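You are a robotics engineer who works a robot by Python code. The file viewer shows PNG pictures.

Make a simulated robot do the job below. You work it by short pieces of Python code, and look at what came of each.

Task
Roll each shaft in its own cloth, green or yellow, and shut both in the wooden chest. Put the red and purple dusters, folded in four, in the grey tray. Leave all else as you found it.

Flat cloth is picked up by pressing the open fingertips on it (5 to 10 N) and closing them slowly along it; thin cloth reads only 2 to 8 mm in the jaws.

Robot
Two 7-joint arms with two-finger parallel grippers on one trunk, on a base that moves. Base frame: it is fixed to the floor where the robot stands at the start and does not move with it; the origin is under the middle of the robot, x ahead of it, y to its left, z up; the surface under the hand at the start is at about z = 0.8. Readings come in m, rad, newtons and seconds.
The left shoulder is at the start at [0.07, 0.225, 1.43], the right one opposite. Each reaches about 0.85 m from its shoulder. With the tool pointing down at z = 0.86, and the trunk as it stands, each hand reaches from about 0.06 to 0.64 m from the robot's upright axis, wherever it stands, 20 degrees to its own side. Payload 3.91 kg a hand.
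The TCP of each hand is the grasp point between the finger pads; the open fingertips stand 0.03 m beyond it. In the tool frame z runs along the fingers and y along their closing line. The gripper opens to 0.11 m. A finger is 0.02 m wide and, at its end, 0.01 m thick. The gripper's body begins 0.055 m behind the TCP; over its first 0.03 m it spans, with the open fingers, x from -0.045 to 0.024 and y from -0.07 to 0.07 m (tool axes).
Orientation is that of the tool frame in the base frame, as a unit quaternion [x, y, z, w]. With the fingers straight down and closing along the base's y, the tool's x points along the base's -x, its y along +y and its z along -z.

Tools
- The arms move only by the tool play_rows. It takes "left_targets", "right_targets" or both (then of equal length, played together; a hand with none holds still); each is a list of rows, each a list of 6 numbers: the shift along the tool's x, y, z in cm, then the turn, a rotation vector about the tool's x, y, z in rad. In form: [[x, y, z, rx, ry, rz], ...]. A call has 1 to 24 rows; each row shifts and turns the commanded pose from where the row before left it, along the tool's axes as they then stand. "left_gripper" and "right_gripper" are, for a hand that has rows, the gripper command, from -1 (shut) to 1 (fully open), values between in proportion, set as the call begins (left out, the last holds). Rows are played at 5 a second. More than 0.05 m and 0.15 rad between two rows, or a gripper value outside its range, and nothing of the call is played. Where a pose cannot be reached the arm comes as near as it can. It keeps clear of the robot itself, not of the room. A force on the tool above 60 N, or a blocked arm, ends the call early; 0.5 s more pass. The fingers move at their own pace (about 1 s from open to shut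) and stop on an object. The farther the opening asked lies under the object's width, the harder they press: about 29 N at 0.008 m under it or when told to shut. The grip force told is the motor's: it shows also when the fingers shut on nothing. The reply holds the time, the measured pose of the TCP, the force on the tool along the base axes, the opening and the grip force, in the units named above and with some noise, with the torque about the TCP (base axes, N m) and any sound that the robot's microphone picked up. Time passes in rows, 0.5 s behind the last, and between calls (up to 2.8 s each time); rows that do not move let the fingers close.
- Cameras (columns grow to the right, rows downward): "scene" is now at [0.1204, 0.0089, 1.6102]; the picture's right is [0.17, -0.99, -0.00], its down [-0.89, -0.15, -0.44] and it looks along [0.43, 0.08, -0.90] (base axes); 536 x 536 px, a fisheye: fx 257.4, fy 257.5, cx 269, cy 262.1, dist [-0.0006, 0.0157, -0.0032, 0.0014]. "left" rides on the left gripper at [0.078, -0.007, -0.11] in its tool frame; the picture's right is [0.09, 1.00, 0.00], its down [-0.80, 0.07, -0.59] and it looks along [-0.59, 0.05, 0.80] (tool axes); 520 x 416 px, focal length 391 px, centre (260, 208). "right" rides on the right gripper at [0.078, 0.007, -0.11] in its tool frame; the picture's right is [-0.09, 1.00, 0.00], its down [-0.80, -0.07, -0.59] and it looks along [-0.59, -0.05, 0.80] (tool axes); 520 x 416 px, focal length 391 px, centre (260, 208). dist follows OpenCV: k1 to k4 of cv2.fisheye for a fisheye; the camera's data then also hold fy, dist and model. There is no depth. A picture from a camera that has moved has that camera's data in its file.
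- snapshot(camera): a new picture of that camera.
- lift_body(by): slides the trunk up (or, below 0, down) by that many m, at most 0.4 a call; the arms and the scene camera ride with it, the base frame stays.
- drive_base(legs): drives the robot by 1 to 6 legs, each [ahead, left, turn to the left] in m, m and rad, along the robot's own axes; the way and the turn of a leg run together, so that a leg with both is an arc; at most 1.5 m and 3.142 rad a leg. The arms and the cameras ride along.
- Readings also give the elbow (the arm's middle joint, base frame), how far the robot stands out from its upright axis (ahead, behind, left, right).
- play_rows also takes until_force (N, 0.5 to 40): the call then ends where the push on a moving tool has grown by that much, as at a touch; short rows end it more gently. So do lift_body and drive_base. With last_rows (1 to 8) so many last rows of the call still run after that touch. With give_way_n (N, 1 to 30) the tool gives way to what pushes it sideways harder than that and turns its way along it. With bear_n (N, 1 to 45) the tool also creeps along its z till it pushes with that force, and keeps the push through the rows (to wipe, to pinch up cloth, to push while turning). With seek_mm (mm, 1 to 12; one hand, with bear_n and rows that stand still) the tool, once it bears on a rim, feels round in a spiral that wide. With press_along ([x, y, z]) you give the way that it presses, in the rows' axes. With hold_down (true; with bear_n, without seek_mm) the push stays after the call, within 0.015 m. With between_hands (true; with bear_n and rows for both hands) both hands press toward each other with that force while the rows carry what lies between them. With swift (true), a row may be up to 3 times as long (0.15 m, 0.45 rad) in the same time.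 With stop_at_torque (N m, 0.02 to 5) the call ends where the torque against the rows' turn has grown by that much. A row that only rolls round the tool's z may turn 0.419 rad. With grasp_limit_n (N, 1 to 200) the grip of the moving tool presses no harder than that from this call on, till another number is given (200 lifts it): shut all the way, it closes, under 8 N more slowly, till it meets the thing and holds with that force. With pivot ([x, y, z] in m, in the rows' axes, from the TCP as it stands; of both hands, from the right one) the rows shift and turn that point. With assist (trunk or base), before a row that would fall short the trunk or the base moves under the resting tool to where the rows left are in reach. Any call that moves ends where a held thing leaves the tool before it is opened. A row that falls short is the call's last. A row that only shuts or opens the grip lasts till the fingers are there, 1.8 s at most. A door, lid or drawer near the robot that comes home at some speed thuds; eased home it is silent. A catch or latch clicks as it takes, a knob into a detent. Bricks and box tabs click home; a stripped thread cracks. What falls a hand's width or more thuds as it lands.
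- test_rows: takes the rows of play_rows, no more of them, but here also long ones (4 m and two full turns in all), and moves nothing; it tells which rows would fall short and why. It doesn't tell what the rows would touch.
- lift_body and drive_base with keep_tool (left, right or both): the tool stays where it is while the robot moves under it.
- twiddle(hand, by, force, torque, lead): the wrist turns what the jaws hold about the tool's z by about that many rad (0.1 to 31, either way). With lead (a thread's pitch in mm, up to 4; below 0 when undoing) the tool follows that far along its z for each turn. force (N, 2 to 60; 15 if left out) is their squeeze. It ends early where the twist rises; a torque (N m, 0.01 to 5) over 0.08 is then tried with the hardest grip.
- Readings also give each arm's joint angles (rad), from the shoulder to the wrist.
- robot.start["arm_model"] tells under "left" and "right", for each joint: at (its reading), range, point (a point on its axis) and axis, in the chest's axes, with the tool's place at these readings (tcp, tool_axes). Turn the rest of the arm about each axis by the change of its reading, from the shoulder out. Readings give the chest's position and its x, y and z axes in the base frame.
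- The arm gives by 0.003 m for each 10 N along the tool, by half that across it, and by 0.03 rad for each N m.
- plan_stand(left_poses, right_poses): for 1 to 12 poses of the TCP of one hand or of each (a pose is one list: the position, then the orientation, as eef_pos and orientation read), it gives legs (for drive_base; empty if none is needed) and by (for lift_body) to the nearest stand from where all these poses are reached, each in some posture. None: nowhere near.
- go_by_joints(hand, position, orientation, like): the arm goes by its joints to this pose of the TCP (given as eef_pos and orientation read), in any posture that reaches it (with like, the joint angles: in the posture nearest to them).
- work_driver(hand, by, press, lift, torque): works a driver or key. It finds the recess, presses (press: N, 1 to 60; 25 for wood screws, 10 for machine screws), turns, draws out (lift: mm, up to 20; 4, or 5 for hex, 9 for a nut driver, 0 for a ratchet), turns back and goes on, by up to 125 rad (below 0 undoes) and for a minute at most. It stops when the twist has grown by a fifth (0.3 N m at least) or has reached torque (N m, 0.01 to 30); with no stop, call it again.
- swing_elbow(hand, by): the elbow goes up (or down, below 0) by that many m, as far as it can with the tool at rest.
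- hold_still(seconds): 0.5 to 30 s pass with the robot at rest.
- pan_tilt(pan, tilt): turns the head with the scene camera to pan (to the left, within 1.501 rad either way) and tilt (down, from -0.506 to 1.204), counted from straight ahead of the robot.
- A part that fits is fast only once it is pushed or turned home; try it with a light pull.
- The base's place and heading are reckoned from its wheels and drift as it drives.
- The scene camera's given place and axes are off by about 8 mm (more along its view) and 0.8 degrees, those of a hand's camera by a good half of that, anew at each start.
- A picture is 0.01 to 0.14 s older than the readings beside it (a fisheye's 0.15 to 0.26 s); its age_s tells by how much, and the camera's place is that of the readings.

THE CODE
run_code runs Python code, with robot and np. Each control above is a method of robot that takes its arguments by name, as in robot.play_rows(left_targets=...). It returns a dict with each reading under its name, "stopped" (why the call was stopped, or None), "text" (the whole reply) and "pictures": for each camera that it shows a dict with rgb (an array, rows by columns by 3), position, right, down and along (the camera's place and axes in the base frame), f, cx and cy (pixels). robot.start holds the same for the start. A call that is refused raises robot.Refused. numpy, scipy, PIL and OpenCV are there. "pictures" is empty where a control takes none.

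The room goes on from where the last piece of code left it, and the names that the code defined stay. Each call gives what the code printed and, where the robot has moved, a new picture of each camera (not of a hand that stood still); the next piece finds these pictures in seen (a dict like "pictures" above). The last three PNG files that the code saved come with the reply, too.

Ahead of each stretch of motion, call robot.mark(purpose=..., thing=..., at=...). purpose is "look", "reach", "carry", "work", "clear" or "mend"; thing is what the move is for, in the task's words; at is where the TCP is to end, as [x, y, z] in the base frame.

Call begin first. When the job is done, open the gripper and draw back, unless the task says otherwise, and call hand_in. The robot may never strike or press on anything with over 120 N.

Request:
begin()

```text
The code runs in /workdir/runs/start0.
time: 0.0
left_eef_pos: [0.4799, 0.0352, 1.47]
left_orientation: [0.0, 1.0, 0.0, 0.0]
left_ft_force: [0.0, 0.0, 0.0]
left_torque: [0.0, 0.0, 0.0]
left_grip_width: 0.11
left_grip_force: 0.0
left_joint angles: [2.695, -0.003, -2.306, 1.358, -1.276, 1.23, 2.667]
left_elbow: [0.212, 0.209, 1.695]
right_eef_pos: [0.3434, -0.4161, 1.4375]
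right_orientation: [-0.003, 1.0, -0.001, 0.0]
right_ft_force: [0.0, 0.0, 0.0]
right_torque: [0.0, 0.0, 0.0]
right_grip_width: 0.11
right_grip_force: 0.1
right_joint angles: [0.209, 2.52, 0.009, 1.906, -1.463, 0.958, 1.854]
right_elbow: [0.039, -0.4, 1.673]
trunk travel left (down, up): [-0.925, 0.015]
robot x, y, heading: [0.0004, -0.001, 0.007]
stands out: [0.53, 0.26, 0.29, 0.49]
chest position: [0.0043, -0.0023, 1.4299]
chest axes: [[1.0, 0.0, -0.003], [0.0, 1.0, 0.0016], [0.003, -0.0016, 1.0]]
head pan, tilt: [0.173, 1.117]
at 0 s; pictures: scene, right, left
```

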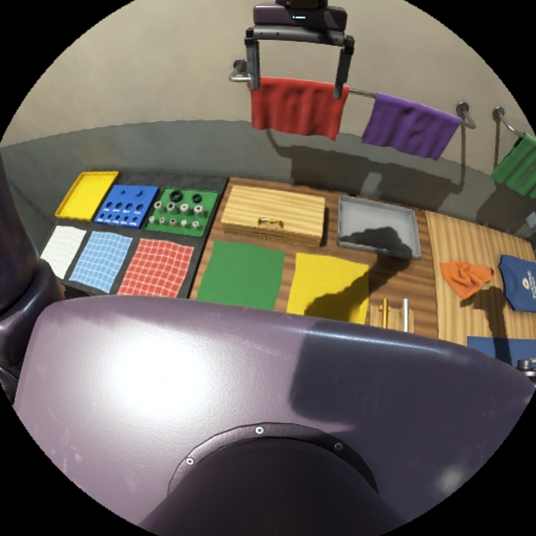

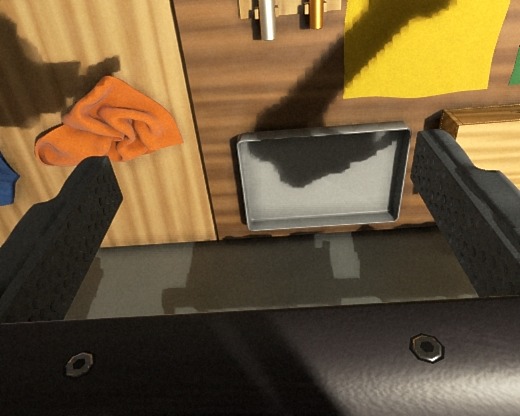

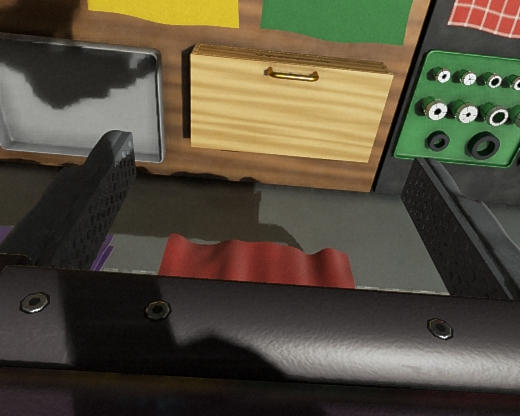

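```python
import json, cv2
from PIL import Image
s=robot.start
for k,v in s.items():
    if k=='pictures':
        for c,p in v.items():
            print(c,{kk:(vv if kk!='rgb' else vv.shape) for kk,vv in p.items()})
    else: print(k,v)
import os
print(os.getcwd(), os.listdir('.'))
im=s['pictures']['scene']['rgb']
Image.fromarray(im).resize((1608,1608),Image.LANCZOS).crop((0,0,1608,1200)).save('scene0.png')
Image.fromarray(s['pictures']['right']['rgb']).resize((1300,1040),Image.LANCZOS).save('r0.png')
Image.fromarray(s['pictures']['left']['rgb']).resize((1300,1040),Image.LANCZOS).save('l0.png')
```

```text
stopped None
text time: 0.0
left_eef_pos: [0.4799, 0.0352, 1.47]
left_orientation: [0.0, 1.0, 0.0, 0.0]
left_ft_force: [0.0, 0.0, 0.0]
left_torque: [0.0, 0.0, 0.0]
left_grip_width: 0.11
left_grip_force: 0.0
left_joint angles: [2.695, -0.003, -2.306, 1.358, -1.276, 1.23, 2.667]
left_elbow: [0.212, 0.209, 1.695]
right_eef_pos: [0.3434, -0.4161, 1.4375]
right_orientation: [-0.003, 1.0, -0.001, 0.0]
right_ft_force: [0.0, 0.0, 0.0]
right_torque: [0.0, 0.0, 0.0]
right_grip_width: 0.11
right_grip_force: 0.1
right_joint angles: [0.209, 2.52, 0.009, 1.906, -1.463, 0.958, 1.854]
right_elbow: [0.039, -0.4, 1.673]
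trunk travel left (down, up): [-0.925, 0.015]
robot x, y, heading: [0.0004, -0.001, 0.007]
stands out: [0.53, 0.26, 0.29, 0.49]
chest position: [0.0043, -0.0023, 1.4299]
chest axes: [[1.0, 0.0, -0.003], [0.0, 1.0, 0.0016], [0.003, -0.0016, 1.0]]
head pan, tilt: [0.173, 1.117]
time 0.0
left_eef_pos [0.4799, 0.0352, 1.47]
left_orientation [0.0, 1.0, 0.0, 0.0]
left_ft_force [0.0, 0.0, 0.0]
left_torque [0.0, 0.0, 0.0]
left_grip_width 0.11
left_grip_force 0.0
left_joint angles [2.695, -0.003, -2.306, 1.358, -1.276, 1.23, 2.667]
left_elbow [0.212, 0.209, 1.695]
right_eef_pos [0.3434, -0.4161, 1.4375]
right_orientation [-0.003, 1.0, -0.001, 0.0]
right_ft_force [0.0, 0.0, 0.0]
right_torque [0.0, 0.0, 0.0]
right_grip_width 0.11
right_grip_force 0.1
right_joint angles [0.209, 2.52, 0.009, 1.906, -1.463, 0.958, 1.854]
right_elbow [0.039, -0.4, 1.673]
trunk travel left (down, up) [-0.925, 0.015]
robot x, y, heading [0.0004, -0.001, 0.007]
stands out [0.53, 0.26, 0.29, 0.49]
chest position [0.0043, -0.0023, 1.4299]
chest axes [[1.0, 0.0, -0.003], [0.0, 1.0, 0.0016], [0.003, -0.0016, 1.0]]
head pan, tilt [0.173, 1.117]
scene {'position': array([0.1204, 0.0089, 1.6102]), 'right': array([ 0.1721, -0.9851, -0.0021]), 'down': array([-0.8866, -0.1539, -0.4362]), 'along': array([ 0.4294,  0.0769, -0.8998]), 'f': 257.4, 'cx': 269.0, 'cy': 262.1, 'fy': 257.5, 'dist': array([-0.0006,  0.0157, -0.0032,  0.0014]), 'model': 'fisheye', 'age_s': 0.246, 'rgb': (536, 536, 3)}
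right {'position': array([ 0.2656, -0.4098,  1.5472]), 'right': array([ 0.0816,  0.9967, -0.0018]), 'down': array([ 0.8016, -0.0645,  0.5944]), 'along': array([ 0.5924, -0.05  , -0.8041]), 'f': 390.7, 'cx': 260.0, 'cy': 208.0, 'age_s': 0.093, 'rgb': (416, 520, 3)}
left {'position': array([0.402 , 0.0281, 1.5807]), 'right': array([-0.0891,  0.996 ,  0.0014]), 'down': array([0.8017, 0.0708, 0.5935]), 'along': array([ 0.5911,  0.0541, -0.8048]), 'f': 390.7, 'cx': 260.0, 'cy': 208.0, 'age_s': 0.094, 'rgb': (416, 520, 3)}
arm_model {'left': {'at': [2.69426, -0.00367, -2.30645, 1.35734, -1.27549, 1.23028, 2.66686], 'range': [[-1.15192, 2.96706], [-0.40143, 2.56563], [-2.56563, 2.56563], [0.03491, 2.51327], [-1.46608, 1.46608], [-2.00713, 2.00713], [-3.00197, 3.00197]], 'point': [[0.0656, 0.1573, 0.0001], [0.0656, 0.2273, 0.0], [0.1043, 0.2271, 0.0813], [0.2067, 0.2118, 0.2651], [0.4069, 0.0082, 0.2579], [0.4699, 0.0405, 0.2331], [0.4702, 0.0403, 0.1781]], 'axis': [[0.0, -1.0, 0.0016], [-0.9029, 0.0007, 0.4298], [-0.4298, 0.0021, -0.9029], [0.6705, 0.6706, -0.3175], [-0.2919, -0.1551, -0.9438], [-0.4575, 0.8892, -0.0047], [-0.0055, 0.0024, 1.0]], 'slides': [False, False, False, False, False, False, False], 'tcp': [0.4709, 0.04, 0.0431], 'tool_axes': [[-1.0, -0.0004, -0.0055], [-0.0004, 1.0, -0.0024], [0.0055, -0.0024, -1.0]]}, 'right': {'at': [0.21031, 2.51973, 0.00855, 1.90607, -1.46206, 0.95836, 1.85441], 'range': [[-1.15192, 2.96706], [-0.40143, 2.56563], [-2.56563, 2.56563], [0.03491, 2.51327], [-1.46608, 1.46608], [-2.00713, 2.00713], [-3.00197, 3.00197]], 'point': [[0.0656, -0.1527, 0.0006], [0.0656, -0.2227, 0.0008], [0.0502, -0.275, 0.0723], [0.0335, -0.3969, 0.2437], [0.3156, -0.3513, 0.2438], [0.3334, -0.4104, 0.2012], [0.3337, -0.4107, 0.1462]], 'axis': [[0.0, -1.0,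 0.0016], [-0.9773, -0.0003, -0.2117], [-0.1721, -0.5812, 0.7954], [-0.1317, 0.8137, 0.5661], [0.1588, -0.5464, 0.8223], [0.9584, 0.2854, 0.0046], [0.0064, -0.0056, -1.0]], 'slides': [False, False, False, False, False, False, False], 'tcp': [0.3346, -0.4115, 0.0112], 'tool_axes': [[-1.0, -0.0058, -0.0064], [-0.0058, 1.0, -0.0056], [0.0064, -0.0056, -1.0]]}}
/workdir/runs/start0 ['now.json', '.link', '.new', '.mark', '.shown', 'printed.txt', 'pics']
at 0 s; pictures: scene0.png, r0.png, l0.png
```

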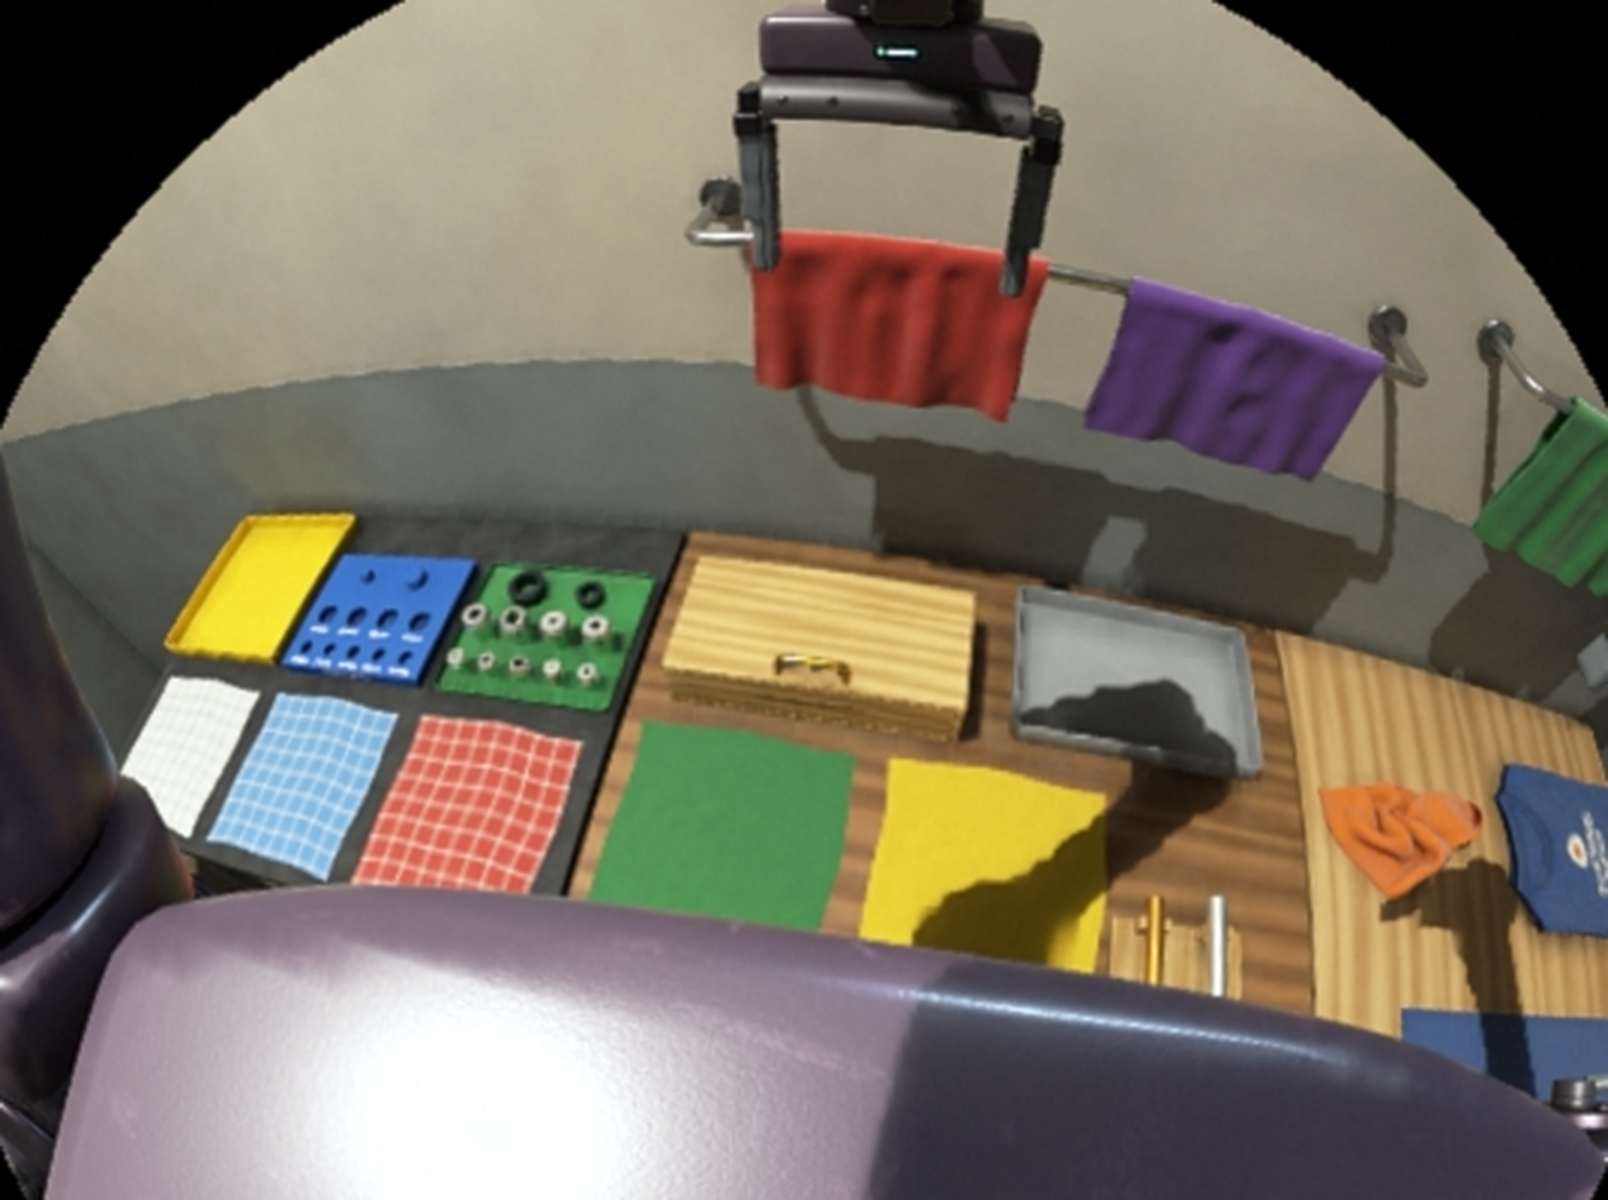

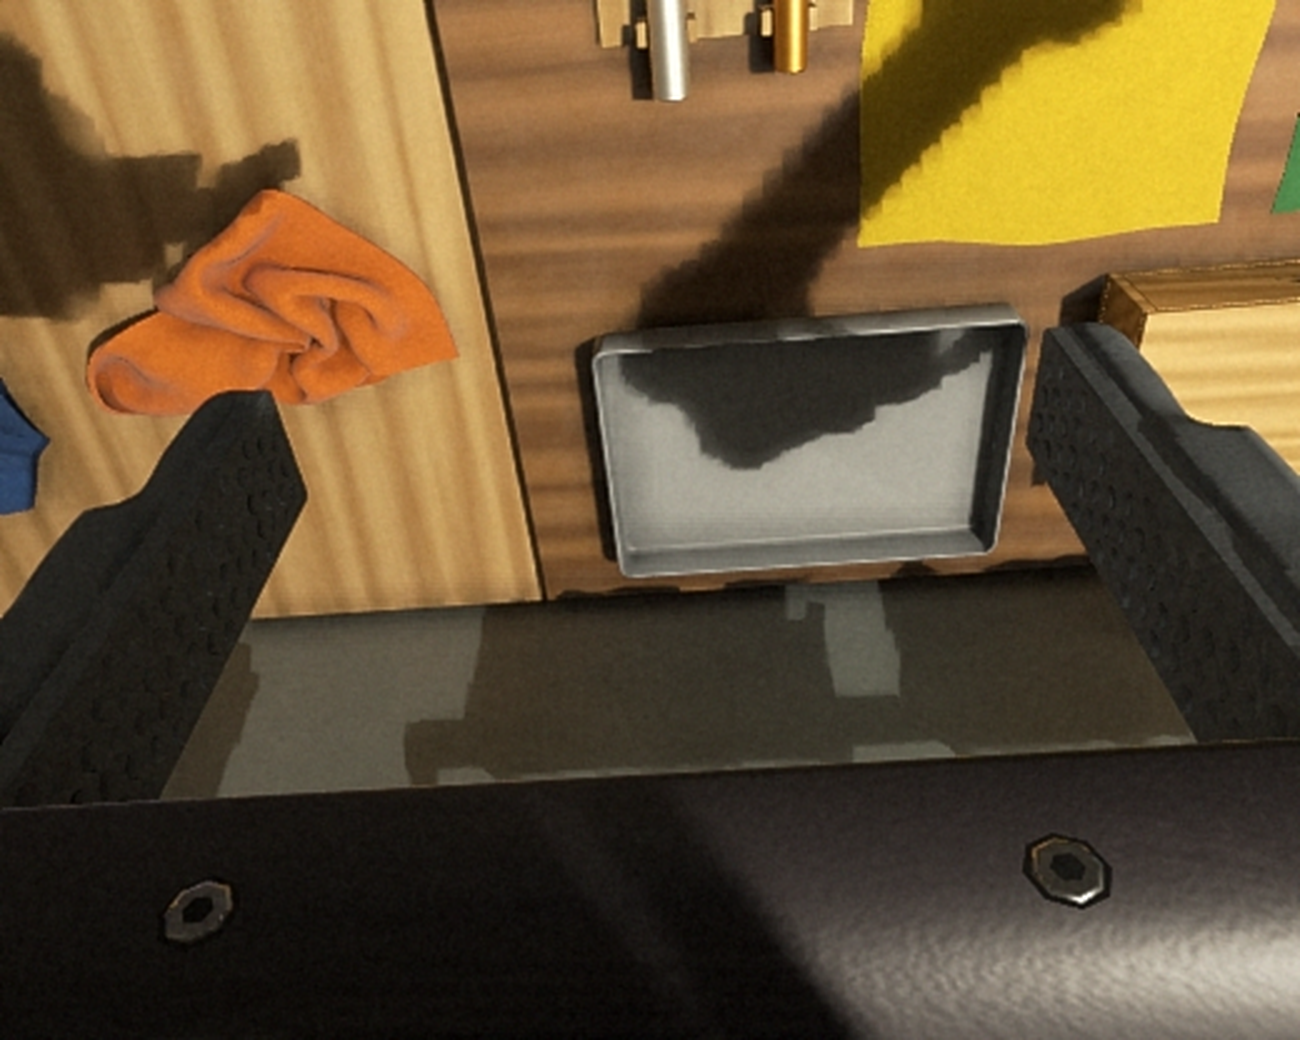

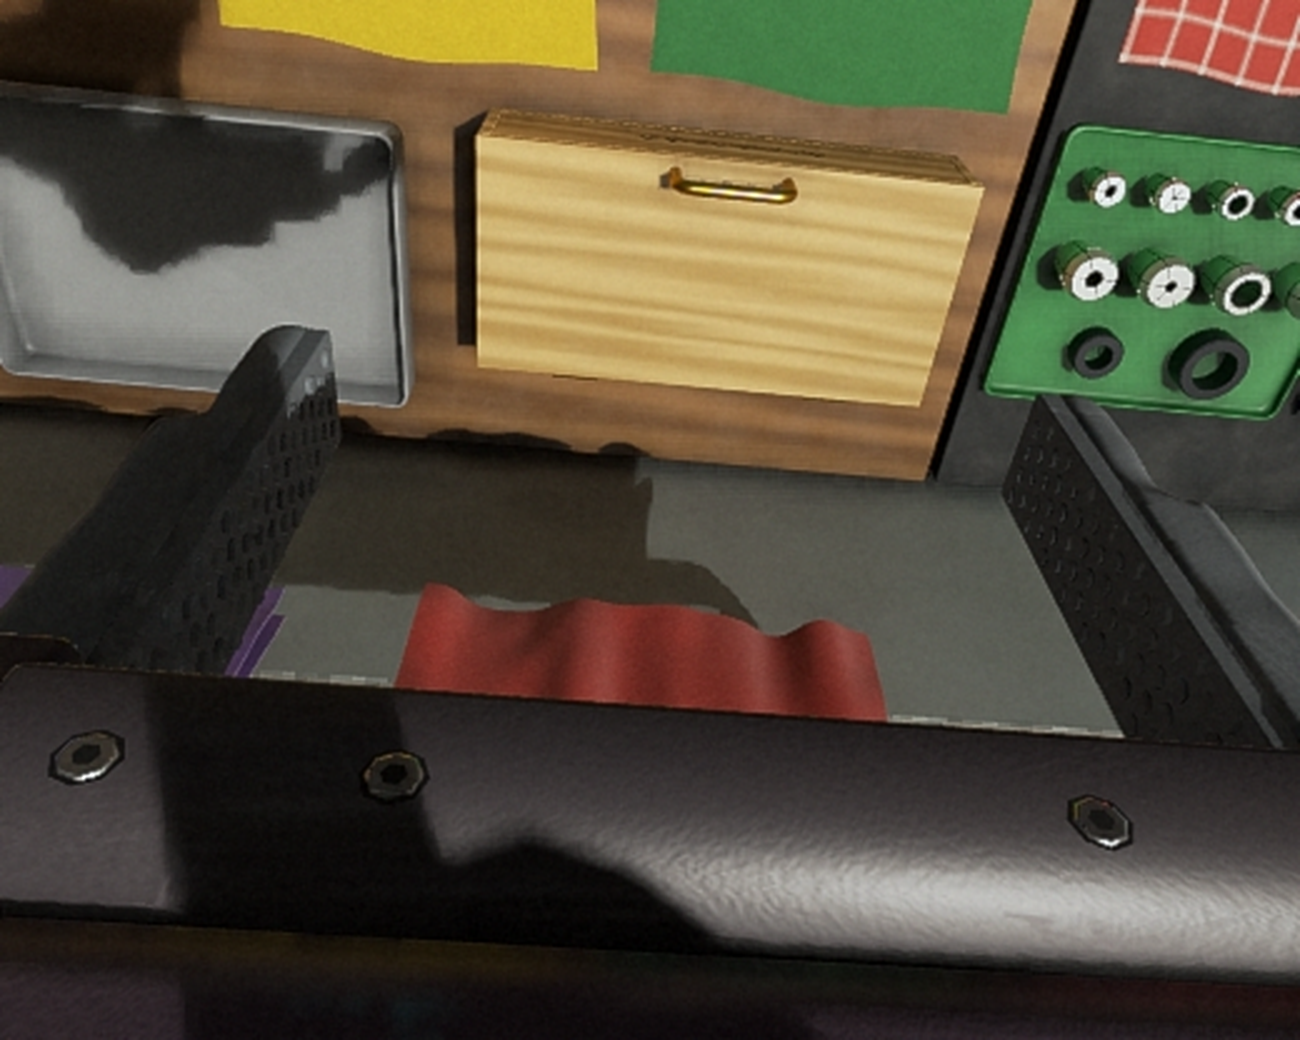

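```python
from scipy.spatial.transform import Rotation as Rot, Slerp
np.set_printoptions(precision=4,suppress=True,linewidth=160)
def ray(p,u,v):
    if p.get('model')=='fisheye':
        x=(u-p['cx'])/p['f']; y=(v-p['cy'])/p['fy']
        td=np.hypot(x,y); k=p['dist']; t=td
        for _ in range(20):
            f=t*(1+k[0]*t**2+k[1]*t**4+k[2]*t**6+k[3]*t**8)-td
            df=1+3*k[0]*t**2+5*k[1]*t**4+7*k[2]*t**6+9*k[3]*t**8
            t-=f/df
        d=np.array([np.sin(t)*x/td,np.sin(t)*y/td,np.cos(t)]) if td>1e-9 else np.array([0,0,1.])
    else:
        d=np.array([(u-p['cx'])/p['f'],(v-p['cy'])/p['f'],1.])
    w=d[0]*np.array(p['right'])+d[1]*np.array(p['down'])+d[2]*np.array(p['along'])
    return np.array(p['position']),w/np.linalg.norm(w)
def proj(p,P):
    P=np.atleast_2d(np.asarray(P,float))-np.array(p['position'])
    X=P@np.array(p['right']);Y=P@np.array(p['down']);Z=P@np.array(p['along'])
    if p.get('model')=='fisheye':
        r=np.hypot(X,Y)+1e-12;t=np.arctan2(r,Z);k=p['dist']
        td=t*(1+k[0]*t**2+k[1]*t**4+k[2]*t**6+k[3]*t**8)
        return np.stack([p['cx']+p['f']*td*X/r,p['cy']+p['fy']*td*Y/r],-1)
    Z=np.where(Z>1e-4,Z,1e-4)
    return np.stack([p['cx']+p['f']*X/Z,p['cy']+p['f']*Y/Z],-1)
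def onz(p,u,v,z):
    o,d=ray(p,u,v); return o+d*(z-o[2])/d[2]
def onx(p,u,v,x):
    o,d=ray(p,u,v); return o+d*(x-o[0])/d[0]
def tri(*obs):
    A=np.zeros((3,3));b=np.zeros(3);R=[]
    for p,u,v in obs:
        o,d=ray(p,u,v);M=np.eye(3)-np.outer(d,d);A+=M;b+=M@o;R.append((o,M))
    X=np.linalg.solve(A,b)
    return X,[round(float(np.linalg.norm(M@(X-o))),4) for o,M in R]
def topview(p,z,x0,x1,y0,y1,res=0.001,grid=0.05,name=None):
    xs=np.arange(x1,x0,-res);ys=np.arange(y1,y0,-res)
    X,Y=np.meshgrid(xs,ys,indexing='ij')
    uv=proj(p,np.stack([X.ravel(),Y.ravel(),np.full(X.size,z)],-1)).astype(np.float32)
    im=cv2.remap(np.ascontiguousarray(p['rgb']),uv[:,0].reshape(X.shape),uv[:,1].reshape(X.shape),cv2.INTER_CUBIC)
    if grid:
        ov=im.copy()
        for gx in np.arange(np.ceil(x0/grid)*grid,x1,grid):
            r=int(round((x1-gx)/res));cv2.line(ov,(0,r),(im.shape[1],r),(255,255,255),1)
        for gy in np.arange(np.ceil(y0/grid)*grid,y1,grid):
            c=int(round((y1-gy)/res));cv2.line(ov,(c,0),(c,im.shape[0]),(255,255,255),1)
        im=cv2.addWeighted(im,0.7,ov,0.3,0)
        for gx in np.arange(np.ceil(x0/grid)*grid,x1,grid):
            r=int(round((x1-gx)/res));cv2.putText(im,'%.2f'%gx,(2,r-2),0,0.4,(0,255,255),1)
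        for gy in np.arange(np.ceil(y0/grid)*grid,y1,grid):
            c=int(round((y1-gy)/res));cv2.putText(im,'%.2f'%gy,(c+1,12),0,0.36,(0,255,255),1)
    if name: Image.fromarray(im).save(name)
    return im
def zoom(p,name,box=None,s=3):
    im=Image.fromarray(p['rgb'])
    if box: im=im.crop(box)
    im.resize((int(im.width*s),int(im.height*s)),Image.BICUBIC).save(name)
S0=s['pictures']['scene'];R0=s['pictures']['right'];L0=s['pictures']['left']
def c3(u,v): return ((u+.5)/3-.5,(v+.5)/3-.5)
def c25(u,v): return ((u+.5)/2.5-.5,(v+.5)/2.5-.5)
print('yellow far-left',tri((S0,*c3(890,758)),(R0,*c25(1218,222)),(L0,*c25(597,69))))
print('yellow far-right',tri((S0,*c3(1106,796)),(R0,*c25(859,246)),(L0,*c25(220,24))))
print('green far-right',tri((S0,*c3(856,757)),(R0,*c25(1272,212)),(L0,*c25(652,71))))
print('green far-left',tri((S0,*c3(641,722)),(L0,*c25(1007,113))))
print('lid near right',tri((S0,*c3(968,708)),(R0,*c25(1147,314)),(L0,*c25(477,135))))
print('lid near left',tri((S0,*c3(663,665)),(L0,*c25(983,187))))
print('lid far left',tri((S0,*c3(698,556)),(L0,*c25(920,406))))
print('lid far right',tri((S0,*c3(975,595)),(L0,*c25(478,366))))
print('handle',tri((S0,*c3(812,662)),(L0,*c25(733,192))))
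print('silver end',tri((S0,*c3(1217,897)),(R0,*c25(673,98))))
print('gold end',tri((S0,*c3(1155,897)),(R0,*c25(792,72))))
print('red bottom r',tri((S0,*c3(1005,421)),(L0,*c25(428,584))))
print('red bottom l',tri((S0,*c3(757,385)),(L0,*c25(866,634))))
print('tray fl',tri((S0,*c3(1020,588)),(R0,*c25(992,552)),(L0,*c25(405,403))))
print('tray nl',tri((S0,*c3(1015,726)),(R0,*c25(1026,326)),(L0,*c25(396,137))))
print('tray nr',tri((S0,*c3(1260,770)),(R0,*c25(596,356))))
print('tray fr',tri((S0,*c3(1243,630)),(R0,*c25(622,574))))
topview(S0,0.8,0.15,0.95,-0.8,0.6,name='top0.png')
```

```text
yellow far-left (array([ 0.5597, -0.0027,  0.8107]), [0.0092, 0.002, 0.0075])
yellow far-right (array([ 0.5574, -0.2732,  0.8045]), [0.0073, 0.0023, 0.0058])
green far-right (array([0.557 , 0.0376, 0.8073]), [0.0099, 0.0025, 0.008])
green far-left (array([0.5705, 0.3123, 0.7847]), [0.0087, 0.0087])
lid near right (array([ 0.5931, -0.0795,  0.8899]), [0.0087, 0.0014, 0.0074])
lid near left (array([0.6018, 0.2766, 0.8747]), [0.0094, 0.0094])
lid far left (array([0.7877, 0.2821, 0.8633]), [0.0083, 0.0083])
lid far right (array([ 0.7937, -0.0863,  0.8482]), [0.0058, 0.0058])
handle (array([0.6147, 0.0988, 0.8991]), [0.0067, 0.0067])
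silver end (array([ 0.43  , -0.4094,  0.8415]), [0.0, 0.0])
gold end (array([ 0.42  , -0.3288,  0.8413]), [0.0001, 0.0001])
red bottom r (array([ 0.7911, -0.0738,  1.1322]), [0.0033, 0.0033])
red bottom l (array([0.8004, 0.19  , 1.1364]), [0.0077, 0.0077])
tray fl (array([ 0.8352, -0.1483,  0.8441]), [0.0097, 0.0072, 0.0042])
tray nl (array([ 0.6167, -0.146 ,  0.8369]), [0.0091, 0.0053, 0.0067])
tray nr (array([ 0.6143, -0.4848,  0.841 ]), [0.0044, 0.0044])
tray fr (array([ 0.8338, -0.4851,  0.8494]), [0.0038, 0.0038])
at 0 s; pictures: top0.png
```

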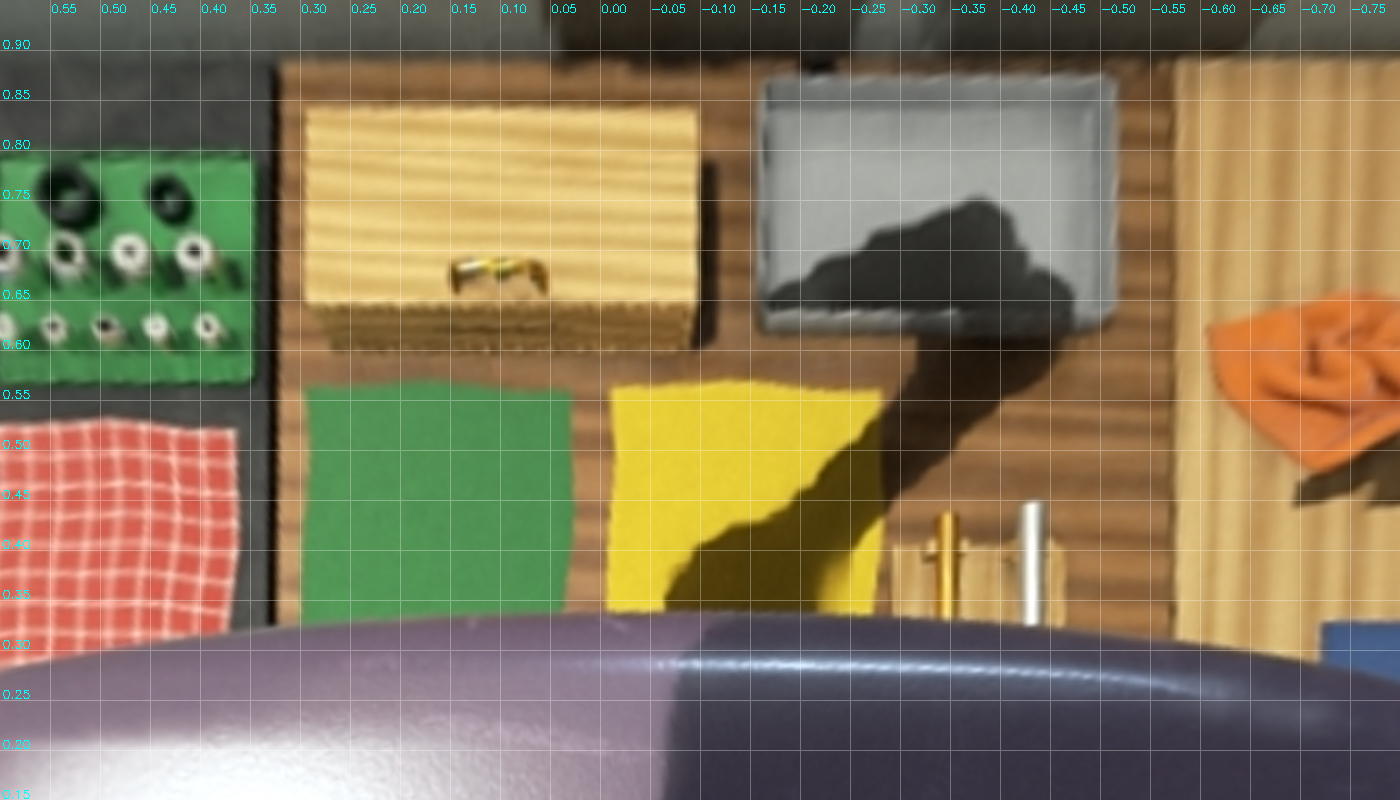

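```python
import time
AM=s['arm_model']
def fk(hand,q):
    m=AM[hand];R=np.eye(3);t=np.zeros(3);pts=[];axs=[]
    for i in range(7):
        p=R@np.array(m['point'][i])+t;a=R@np.array(m['axis'][i]);a/=np.linalg.norm(a)
        pts.append(p);axs.append(a)
        Ri=Rot.from_rotvec(a*(q[i]-m['at'][i])).as_matrix()
        R=Ri@R;t=Ri@(t-p)+p
    return R@np.array(m['tcp'])+t,R@np.array(m['tool_axes']).T,np.array(pts),np.array(axs)
def ik(hand,P,Rm,q0,chest,it=80):
    q=np.array(q0,float);rg=np.array(AM[hand]['range']);P=np.array(P)-np.array(chest)
    for _ in range(it):
        p,R,pts,axs=fk(hand,q)
        e=np.r_[P-p,0.3*Rot.from_matrix(Rm@R.T).as_rotvec()]
        if np.linalg.norm(e)<3e-4:break
        J=np.vstack([np.cross(axs,p-pts).T,0.3*axs.T])
        free=np.ones(7)
        for k in range(3):
            Jf=J*free
            dq=Jf.T@np.linalg.solve(Jf@Jf.T+4e-4*np.eye(6),e)
            bad=((q+dq>rg[:,1]-.02)&(dq>0))|((q+dq<rg[:,0]+.02)&(dq<0))
            if not bad.any():break
            free[bad]=0
        m=np.abs(dq).max()
        if m>0.3:dq*=0.3/m
        q=np.clip(q+dq,rg[:,0]+.02,rg[:,1]-.02)
    return q,np.linalg.norm(e)
for h in('left','right'):
    p,R,pts,_=fk(h,s[h+'_joint angles']);print(h,p+s['chest position'],np.linalg.norm(np.diff(pts,axis=0),axis=1))
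t0=time.time()
r=robot.snapshot(camera='left');print(time.time()-t0,r.keys())
zoom(r['pictures']['left'],'a.png',(170,20,420,180),6)
zoom(S0,'b.png',(220,40,500,190),5)
print([m for m in dir(robot) if not m.startswith('_')])
```

```text
left [0.475  0.0378 1.4733] [0.07   0.09   0.211  0.2856 0.075  0.055 ]
right [ 0.3388 -0.4138  1.4409] [0.07   0.0899 0.211  0.2858 0.075  0.055 ]
0.34381890296936035 dict_keys(['stopped', 'text', 'taken', 'pictures'])
['Refused', 'start']
at 0 s; pictures: a.png, b.png
```

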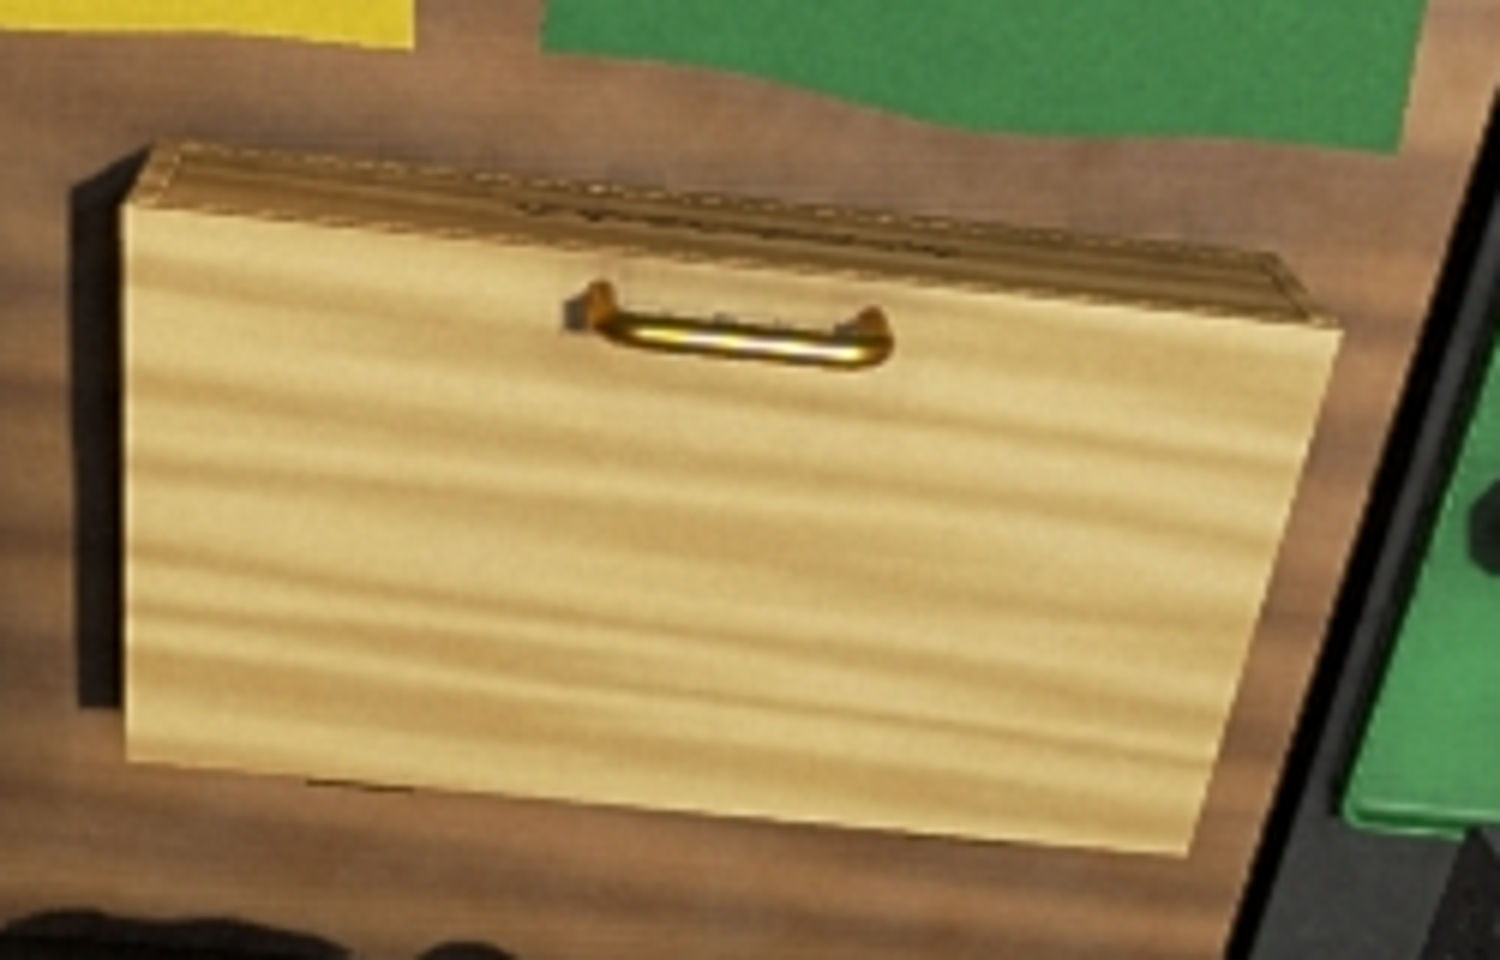

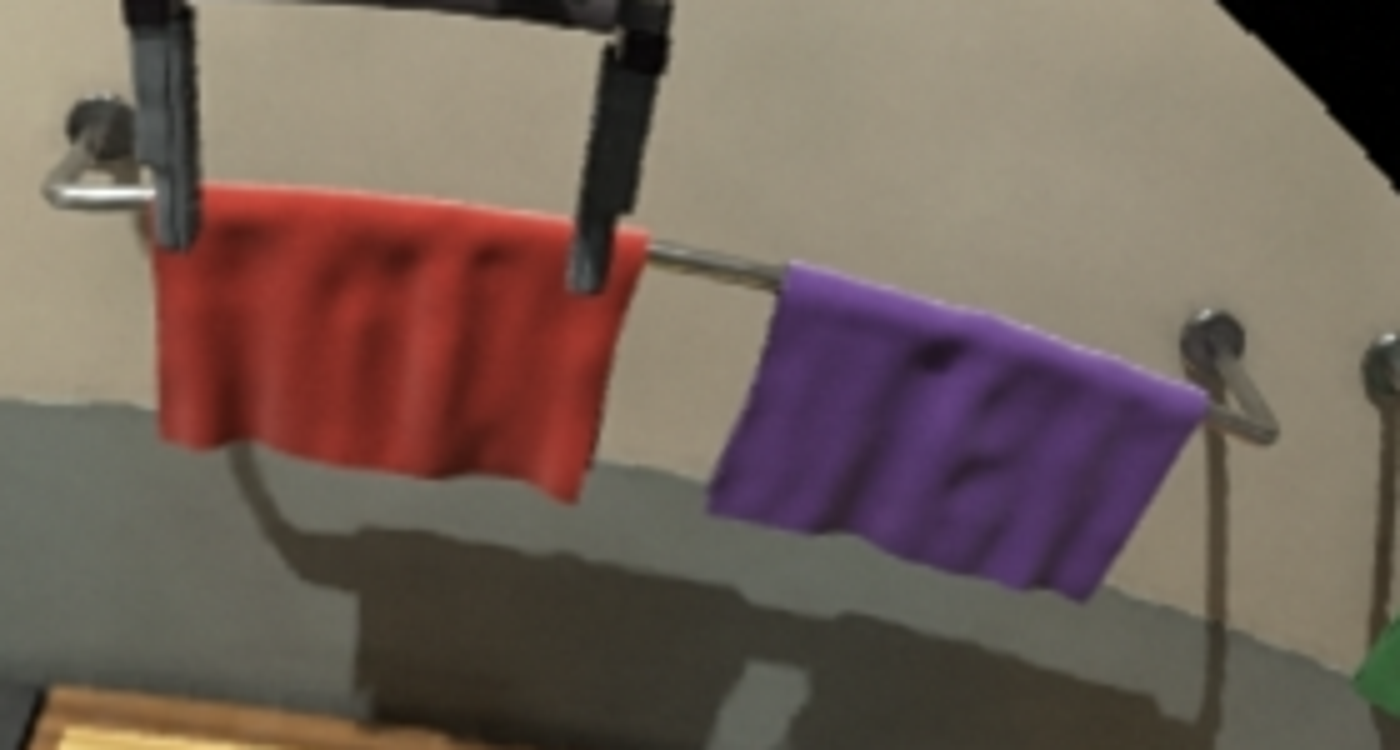

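```python
def ori(z,xh):
    z=np.array(z,float);z/=np.linalg.norm(z);x=np.array(xh,float);x=x-z*(x@z);x/=np.linalg.norm(x)
    return np.stack([x,np.cross(z,x),z],1)
D=np.deg2rad
def tl(deg,az=0):
    return np.array([np.sin(D(deg))*np.cos(D(az)),np.sin(D(deg))*np.sin(D(az)),-np.cos(D(deg))])
rng=np.random.default_rng(0)
def sols(hand,P,Rm,cz,n=30,cx=0.004,cy=0):
    rg=np.array(AM[hand]['range']);out=[]
    for _ in range(n):
        q,e=ik(hand,P,Rm,rng.uniform(rg[:,0],rg[:,1]),[cx,cy,cz])
        if e<1e-3:
            pts=fk(hand,q)[2]+[cx,cy,cz]
            out.append((np.minimum(q-rg[:,0],rg[:,1]-q).min(),q,pts[3],pts[4]))
    out.sort(key=lambda a:-a[0]);return out
def show(name,hand,P,Rm,czs=(1.33,1.23,1.13),k=1):
    for cz in czs:
        o=sols(hand,P,Rm,cz,20)
        print(name,hand,cz,len(o),*[(round(a[0],2),a[1].round(2).tolist(),a[2].round(2).tolist()) for a in o[:k]])
show('shaft','right',[0.35,-0.33,0.86],ori([0,0,-1],[-1,0,0]))
show('shaftflip','right',[0.35,-0.33,0.86],ori([0,0,-1],[1,0,0]))
show('lay y','right',[0.35,-0.14,0.84],ori([0,0,-1],[0,-1,0]))
show('lay y','right',[0.35,-0.14,0.84],ori([0,0,-1],[0,1,0]))
show('chest','right',[0.72,0.1,0.85],ori(tl(15),[0,-1,0]))
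show('chest','left',[0.72,0.1,0.85],ori(tl(15),[0,1,0]))
show('palm -y','left',[0.43,0.2,0.84],ori(tl(62,-90),[0,0,1]))
show('palm +y','right',[0.43,-0.2,0.84],ori(tl(62,90),[0,0,1]))
show('palm +x','right',[0.35,-0.14,0.84],ori(tl(62,0),[0,0,1]))
show('palm +x','right',[0.55,-0.14,0.84],ori(tl(62,0),[0,0,1]))
```

```text
shaft right 1.33 3 (np.float64(0.32), [-0.26, -0.08, 0.33, 1.93, 0.07, -1.66, -0.41], [0.01, -0.2, 1.04])
shaft right 1.23 4 (np.float64(0.33), [-0.82, 2.21, 0.16, 2.13, -0.72, 0.01, 2.46], [0.22, -0.46, 1.34])
shaft right 1.13 2 (np.float64(0.06), [-0.38, 2.51, -0.1, 2.29, -0.56, 0.29, 2.59], [0.18, -0.4, 1.35])
shaftflip right 1.33 6 (np.float64(0.27), [-0.21, 0.14, 0.02, 1.85, 1.09, -1.74, 2.06], [0.03, -0.27, 1.04])
shaftflip right 1.23 3 (np.float64(0.15), [1.1, 1.37, -1.44, 2.07, -1.32, -0.24, -0.9], [0.14, -0.51, 1.2])
shaftflip right 1.13 2 (np.float64(0.27), [-0.49, 1.95, 0.3, 2.24, -1.19, 0.13, -0.73], [0.14, -0.5, 1.23])
lay y right 1.33 7 (np.float64(0.4), [-0.29, 0.08, -0.28, 1.9, 0.03, -1.6, -1.31], [0.0, -0.24, 1.04])
lay y right 1.23 2 (np.float64(0.17), [1.38, 0.74, -1.82, 2.05, -1.3, -0.3, 1.29], [0.3, -0.41, 1.18])
lay y right 1.13 1 (np.float64(0.03), [-1.12, 2.49, 0.97, 2.26, -1.11, 0.09, 1.51], [0.3, -0.39, 1.23])
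lay y right 1.33 4 (np.float64(0.4), [-0.28, 0.1, -0.32, 1.9, 0.17, -1.61, 1.74], [0.01, -0.25, 1.04])
lay y right 1.23 2 (np.float64(0.34), [1.59, 0.67, -2.07, 2.08, -1.13, -0.21, -1.79], [0.31, -0.4, 1.23])
lay y right 1.13 0
chest right 1.33 0
chest right 1.23 0
chest right 1.13 0
chest left 1.33 0
chest left 1.23 9 (np.float64(0.33), [1.02, -0.07, -0.32, 0.47, -0.45, -1.18, -0.86], [0.34, 0.2, 1.09])
chest left 1.13 6 (np.float64(0.33), [1.07, -0.07, -0.18, 0.66, -0.72, -1.44, -0.68], [0.34, 0.2, 1.0])
palm -y left 1.33 5 (np.float64(0.41), [1.1, 0.89, -2.16, 1.26, 0.08, 0.89, -2.37], [0.24, 0.45, 1.23])
palm -y left 1.23 7 (np.float64(0.37), [1.0, 1.15, -1.63, 1.57, -0.53, 0.77, -2.64], [0.19, 0.49, 1.15])
palm -y left 1.13 4 (np.float64(0.55), [1.38, 1.31, -1.82, 1.81, -0.55, 0.78, -2.45], [0.16, 0.51, 1.11])
palm +y right 1.33 3 (np.float64(0.31), [1.13, 0.86, -2.26, 1.25, 0.21, 0.89, -2.29], [0.25, -0.44, 1.23])
palm +y right 1.23 3 (np.float64(0.17), [0.66, 1.1, -1.13, 1.52, -0.85, 0.7, -2.83], [0.17, -0.48, 1.12])
palm +y right 1.13 7 (np.float64(0.55), [1.41, 1.31, -1.87, 1.8, -0.54, 0.8, -2.45], [0.16, -0.51, 1.11])
palm +x right 1.33 5 (np.float64(0.35), [-0.15, 0.66, -1.25, 1.79, 1.1, -0.38, -2.65], [0.04, -0.39, 1.08])
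palm +x right 1.23 3 (np.float64(0.18), [1.3, 0.47, -2.38, 2.18, -0.99, -1.78, 0.13], [0.33, -0.35, 1.14])
palm +x right 1.13 0
palm +x right 1.33 6 (np.float64(0.77), [0.72, 0.61, -1.79, 1.42, 0.7, -0.77, -1.89], [0.24, -0.38, 1.13])
palm +x right 1.23 2 (np.float64(0.44), [1.17, 0.73, -2.12, 1.78, 0.54, -1.02, -1.63], [0.28, -0.41, 1.13])
palm +x right 1.13 4 (np.float64(0.48), [0.47, 0.81, -1.1, 2.03, 0.49, -1.03, -2.32], [0.18, -0.43, 0.94])
at 0 s; pictures: none, as the robot has not moved
```

```python
ST={k:v for k,v in s.items() if k!='pictures'}
CMD={}
def meas(h): return np.array(ST[h+'_eef_pos'],float),Rot.from_quat(ST[h+'_orientation']).as_matrix()
def sync(h=None):
    for k in ([h] if h else ['left','right']): CMD[k]=meas(k)
sync()
PICS=[]
def upd(r,pr=True):
    for k,v in r.items():
        if k not in('pictures',): ST[k]=v
    for c,p in (r.get('pictures') or {}).items(): PICS.append((c,p))
    if pr: rep(r)
    return r
def rep(r):
    print('t',r.get('time'),'stopped',r.get('stopped'),'chest',r.get('chest position'))
    for h in('left','right'):
        if h+'_eef_pos' in r:
            p,R=meas(h)
            print(' ',h,p,'z',R[:,2].round(3),'x',R[:,0].round(2),'F',r[h+'_ft_force'],'w',r[h+'_grip_width'],'g',r[h+'_grip_force'],'err mm',((p-CMD[h][0])*1000).round(1),'q',np.round(r[h+'_joint angles'],2))
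    known=('time','left_','right_','trunk travel','robot x','stands out','chest ','head pan')
    ex=[l for l in r['text'].split('\n') if not l.startswith(known)]
    if ex: print('  >>',' | '.join(ex))
def dense(start,wps,blend=0.03):
    # polyline in pose space with rounded corners -> fine samples
    P=[start[0]]+[np.array(w[0],float) for w in wps];Rs=[start[1]]
    for w in wps: Rs.append(w[1] if w[1] is not None else Rs[-1])
    L=[max(np.linalg.norm(P[i+1]-P[i]),Rot.from_matrix(Rs[i+1]@Rs[i].T).magnitude()/3,1e-6) for i in range(len(wps))]
    S=np.r_[0,np.cumsum(L)];ss=np.linspace(0,S[-1],400)
    sl=Slerp(S,Rot.from_matrix(np.array(Rs)));P=np.array(P)
    w=np.minimum(blend,np.minimum(ss,S[-1]-ss));k=np.linspace(-1,1,11)
    SS=np.clip(ss[:,None]+w[:,None]*k[None],0,S[-1])
    pp=np.stack([np.interp(SS,S,P[:,j]).mean(1) for j in range(3)],-1)
    return ss,pp,sl
def ease(n):
    if n<=2: return np.arange(1,n+1)/n
    m=min(3,n//2);v=np.ones(n)
    for i in range(m): v[i]=v[-1-i]=(i+1)/(m+1)
    return np.cumsum(v)/v.sum()
def nrows(L,step):
    n=1
    while np.diff(np.r_[0,ease(n)]).max()*L>step: n+=1
    return n
def sample(d,n):
    ss,pp,sl=d;u=np.clip(ease(n)*ss[-1],0,ss[-1])
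    return [(np.array([np.interp(x,ss,pp[:,j]) for j in range(3)]),sl(x).as_matrix()) for x in u]
def torows(start,poses):
    p,R=start;rows=[]
    for p2,R2 in poses:
        rows.append([float(round(v,5)) for v in np.r_[R.T@(p2-p)*100,Rot.from_matrix(R.T@R2).as_rotvec()]]);p,R=p2,R2
    return rows
def plan(left=None,right=None,step=0.045,blend=0.03,n=None):
    ds={h:dense(CMD[h],w,blend) for h,w in(('left',left),('right',right)) if w}
    n=n or max(nrows(d[0][-1],step) for d in ds.values())
    return {h:sample(d,n) for h,d in ds.items()}
def test(pl):
    kw={}
    for h,ps in pl.items():
        k=int(np.ceil(len(ps)/24));q=ps[::-1][::k][::-1]
        kw[h+'_targets']=torows(CMD[h],q)
    r=robot.test_rows(**kw);print('test:',r['text']);return r
def gv(w): return float(np.clip(w/0.055-1,-1,1))
def play(pl,lg=None,rg=None,hold=0,pr=True,**kw):
    pl={h:list(ps)+[ps[-1]]*hold for h,ps in pl.items()}
    n=len(next(iter(pl.values())));k=int(np.ceil(n/24));cuts=np.linspace(0,n,k+1).astype(int)
    for a,b in zip(cuts[:-1],cuts[1:]):
        args=dict(kw)
        for h,ps in pl.items(): args[h+'_targets']=torows(CMD[h],ps[a:b])
        if lg is not None: args['left_gripper']=gv(lg)
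        if rg is not None: args['right_gripper']=gv(rg)
        r=robot.play_rows(**args)
        for h,ps in pl.items(): CMD[h]=ps[b-1]
        upd(r,pr or bool(r['stopped']))
        if r['stopped'] or 'bear_n' in kw:
            for h in pl: sync(h)
        if r['stopped']: break
    return r
def go(left=None,right=None,step=0.045,blend=0.03,n=None,**kw):
    return play(plan(left,right,step,blend,n),**kw)
def snap(c):
    p=robot.snapshot(camera=c)['pictures'][c];PICS.append((c,p));return p
for cz in (1.2,1.25,1.3):
  for nm,h,P in [('Ynear','left',[.3,-.04,.83]),('Yfar','left',[.57,-.08,.86]),('Ynear','right',[.3,-.24,.83]),('Gnear','right',[.3,.07,.83]),('Gfar','right',[.57,.11,.86]),('Gnear','left',[.3,.27,.83])]:
    sg=1 if h=='left' else -1
    o=sols(h,P,ori(tl(8,-90*sg),[0,sg,0]),cz,24)
    print(cz,nm,h,len(o),*[(float(round(a[0],2)),a[1].round(1).tolist(),a[2].round(2).tolist()) for a in o[:2]])
```

```text
1.2 Ynear left 1 (0.1, [-0.3, -0.3, -0.5, 2.0, -0.7, -1.9, -0.5], [0.01, 0.14, 0.92])
1.2 Yfar left 0
1.2 Ynear right 5 (0.2, [0.8, 1.3, -1.2, 2.3, -1.3, -0.3, 0.9], [0.14, -0.51, 1.14]) (0.18, [-0.9, 2.2, 0.3, 2.3, -0.7, -0.1, 1.0], [0.22, -0.47, 1.29])
1.2 Gnear right 6 (0.37, [1.8, -0.0, -2.1, 1.9, -0.9, -0.0, 1.9], [0.37, -0.2, 1.25]) (0.15, [-0.1, -0.0, -0.9, 2.0, 0.1, -1.9, -0.8], [0.06, -0.2, 0.9])
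1.2 Gfar right 1 (0.06, [1.2, -0.3, -0.6, 0.3, -1.3, -1.0, 0.3], [0.34, -0.11, 1.12])
1.2 Gnear left 3 (0.23, [1.2, 1.4, -1.7, 2.3, -1.2, -0.2, 0.8], [0.13, 0.52, 1.18]) (0.12, [1.9, 1.3, -2.5, 2.3, -1.0, -0.2, 0.8], [0.15, 0.52, 1.21])
1.25 Ynear left 4 (0.34, [1.3, 0.2, -1.9, 1.9, -1.1, -0.3, 1.6], [0.36, 0.27, 1.17]) (0.28, [1.7, -0.0, -2.3, 1.9, -0.7, -0.1, 1.9], [0.37, 0.2, 1.28])
1.25 Yfar left 4 (0.1, [0.9, -0.3, -0.3, 0.6, -1.0, -1.4, -0.1], [0.3, 0.13, 1.08]) (0.08, [0.8, -0.3, -0.2, 0.7, -0.9, -1.5, -0.2], [0.29, 0.13, 1.07])
1.25 Ynear right 7 (0.34, [0.8, 1.3, -1.4, 2.2, -1.1, -0.4, 0.8], [0.15, -0.5, 1.18]) (0.33, [1.1, 1.3, -1.7, 2.2, -1.0, -0.3, 0.8], [0.16, -0.5, 1.2])
1.25 Gnear right 6 (0.29, [-0.1, -0.0, -0.8, 1.9, 0.1, -1.7, -0.9], [0.05, -0.21, 0.95]) (0.26, [0.0, 0.0, -1.0, 1.8, 0.8, -1.7, -1.3], [0.09, -0.22, 0.95])
1.25 Gfar right 5 (0.06, [1.1, -0.3, -0.5, 0.3, -1.1, -1.1, 0.1], [0.32, -0.11, 1.14]) (0.05, [0.9, -0.3, -0.3, 0.5, -0.9, -1.4, -0.2], [0.3, -0.11, 1.09])
1.25 Gnear left 7 (0.2, [-0.4, -0.2, 0.2, 2.2, 0.3, -1.8, -2.1], [-0.04, 0.18, 0.97]) (0.2, [-0.4, -0.2, 0.2, 2.2, 0.3, -1.8, -2.1], [-0.04, 0.18, 0.97])
1.3 Ynear left 7 (0.46, [1.4, 0.1, -2.1, 1.8, -0.9, -0.3, 1.6], [0.36, 0.24, 1.23]) (0.42, [-0.1, 0.0, -0.9, 1.8, 0.8, -1.6, -1.5], [0.05, 0.22, 1.0])
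1.3 Yfar left 5 (0.1, [1.1, -0.3, -0.7, 0.3, -1.0, -0.9, -0.0], [0.32, 0.13, 1.18]) (0.03, [1.3, -0.4, -2.3, 0.4, -0.9, 0.5, 1.1], [0.33, 0.1, 1.23])
1.3 Ynear right 5 (0.44, [0.6, 1.2, -1.2, 2.0, -1.0, -0.4, 0.6], [0.14, -0.5, 1.2]) (0.31, [0.2, 1.1, -0.8, 2.0, -1.2, -0.5, 0.5], [0.11, -0.49, 1.16])
1.3 Gnear right 4 (0.37, [-0.1, -0.0, -0.7, 1.7, -0.5, -1.6, -0.4], [0.04, -0.2, 1.0]) (0.21, [0.9, 0.2, -1.6, 1.6, -1.3, -0.6, 1.3], [0.31, -0.26, 1.12])
1.3 Gfar right 2 (0.02, [0.8, -0.4, -0.3, 0.6, -0.4, -1.3, -0.7], [0.28, -0.11, 1.12]) (0.02, [1.1, -0.4, -0.5, 0.2, -0.8, -1.0, -0.2], [0.32, -0.1, 1.18])
1.3 Gnear left 8 (0.48, [0.6, 1.3, -1.3, 2.0, -1.0, -0.4, 0.5], [0.13, 0.51, 1.21]) (0.48, [0.7, 1.3, -1.4, 2.0, -0.9, -0.4, 0.6], [0.14, 0.51, 1.22])
at 0 s; pictures: none, as the robot has not moved
```

```python
print(onz(S0,*c3(195,858),0.8),onz(S0,*c3(290,890),0.8),onz(S0,*c3(328,880),0.8),onz(S0,*c3(210,840),0.8))
robot.mark(purpose='reach',thing='brass shaft',at=[0.343,-0.416,1.29])
r=robot.lift_body(by=-0.15);upd(r);sync()
S1=snap('scene');R1=snap('right');L1=snap('left')
topview(S1,0.8,0.15,0.95,-0.8,0.6,name='top1.png')
```

```text
[0.2499 0.9111 0.8   ] [0.2481 0.7103 0.8   ] [0.2748 0.654  0.8   ] [0.2815 0.8947 0.8   ]
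t 2.4 stopped None chest [0.0036, -0.002, 1.2802]
  left [0.4794 0.0353 1.3208] z [-0.002  0.002 -1.   ] x [-1. -0.  0.] F [-0.1, 1.2, 0.1] w 0.11 g 0.0 err mm [  -0.5    0.1 -149.2] q [ 2.7  -0.01 -2.31  1.35 -1.27  1.24  2.67]
  right [ 0.3428 -0.4161  1.2879] z [ 0.    -0.002 -1.   ] x [-1.   -0.01  0.  ] F [-0.1, -0.9, 1.4] w 0.11 g 0.1 err mm [  -0.6    0.  -149.6] q [ 0.21  2.52  0.01  1.9  -1.46  0.96  1.85]
at 2 s; pictures: scene, right, left, top1.png
```

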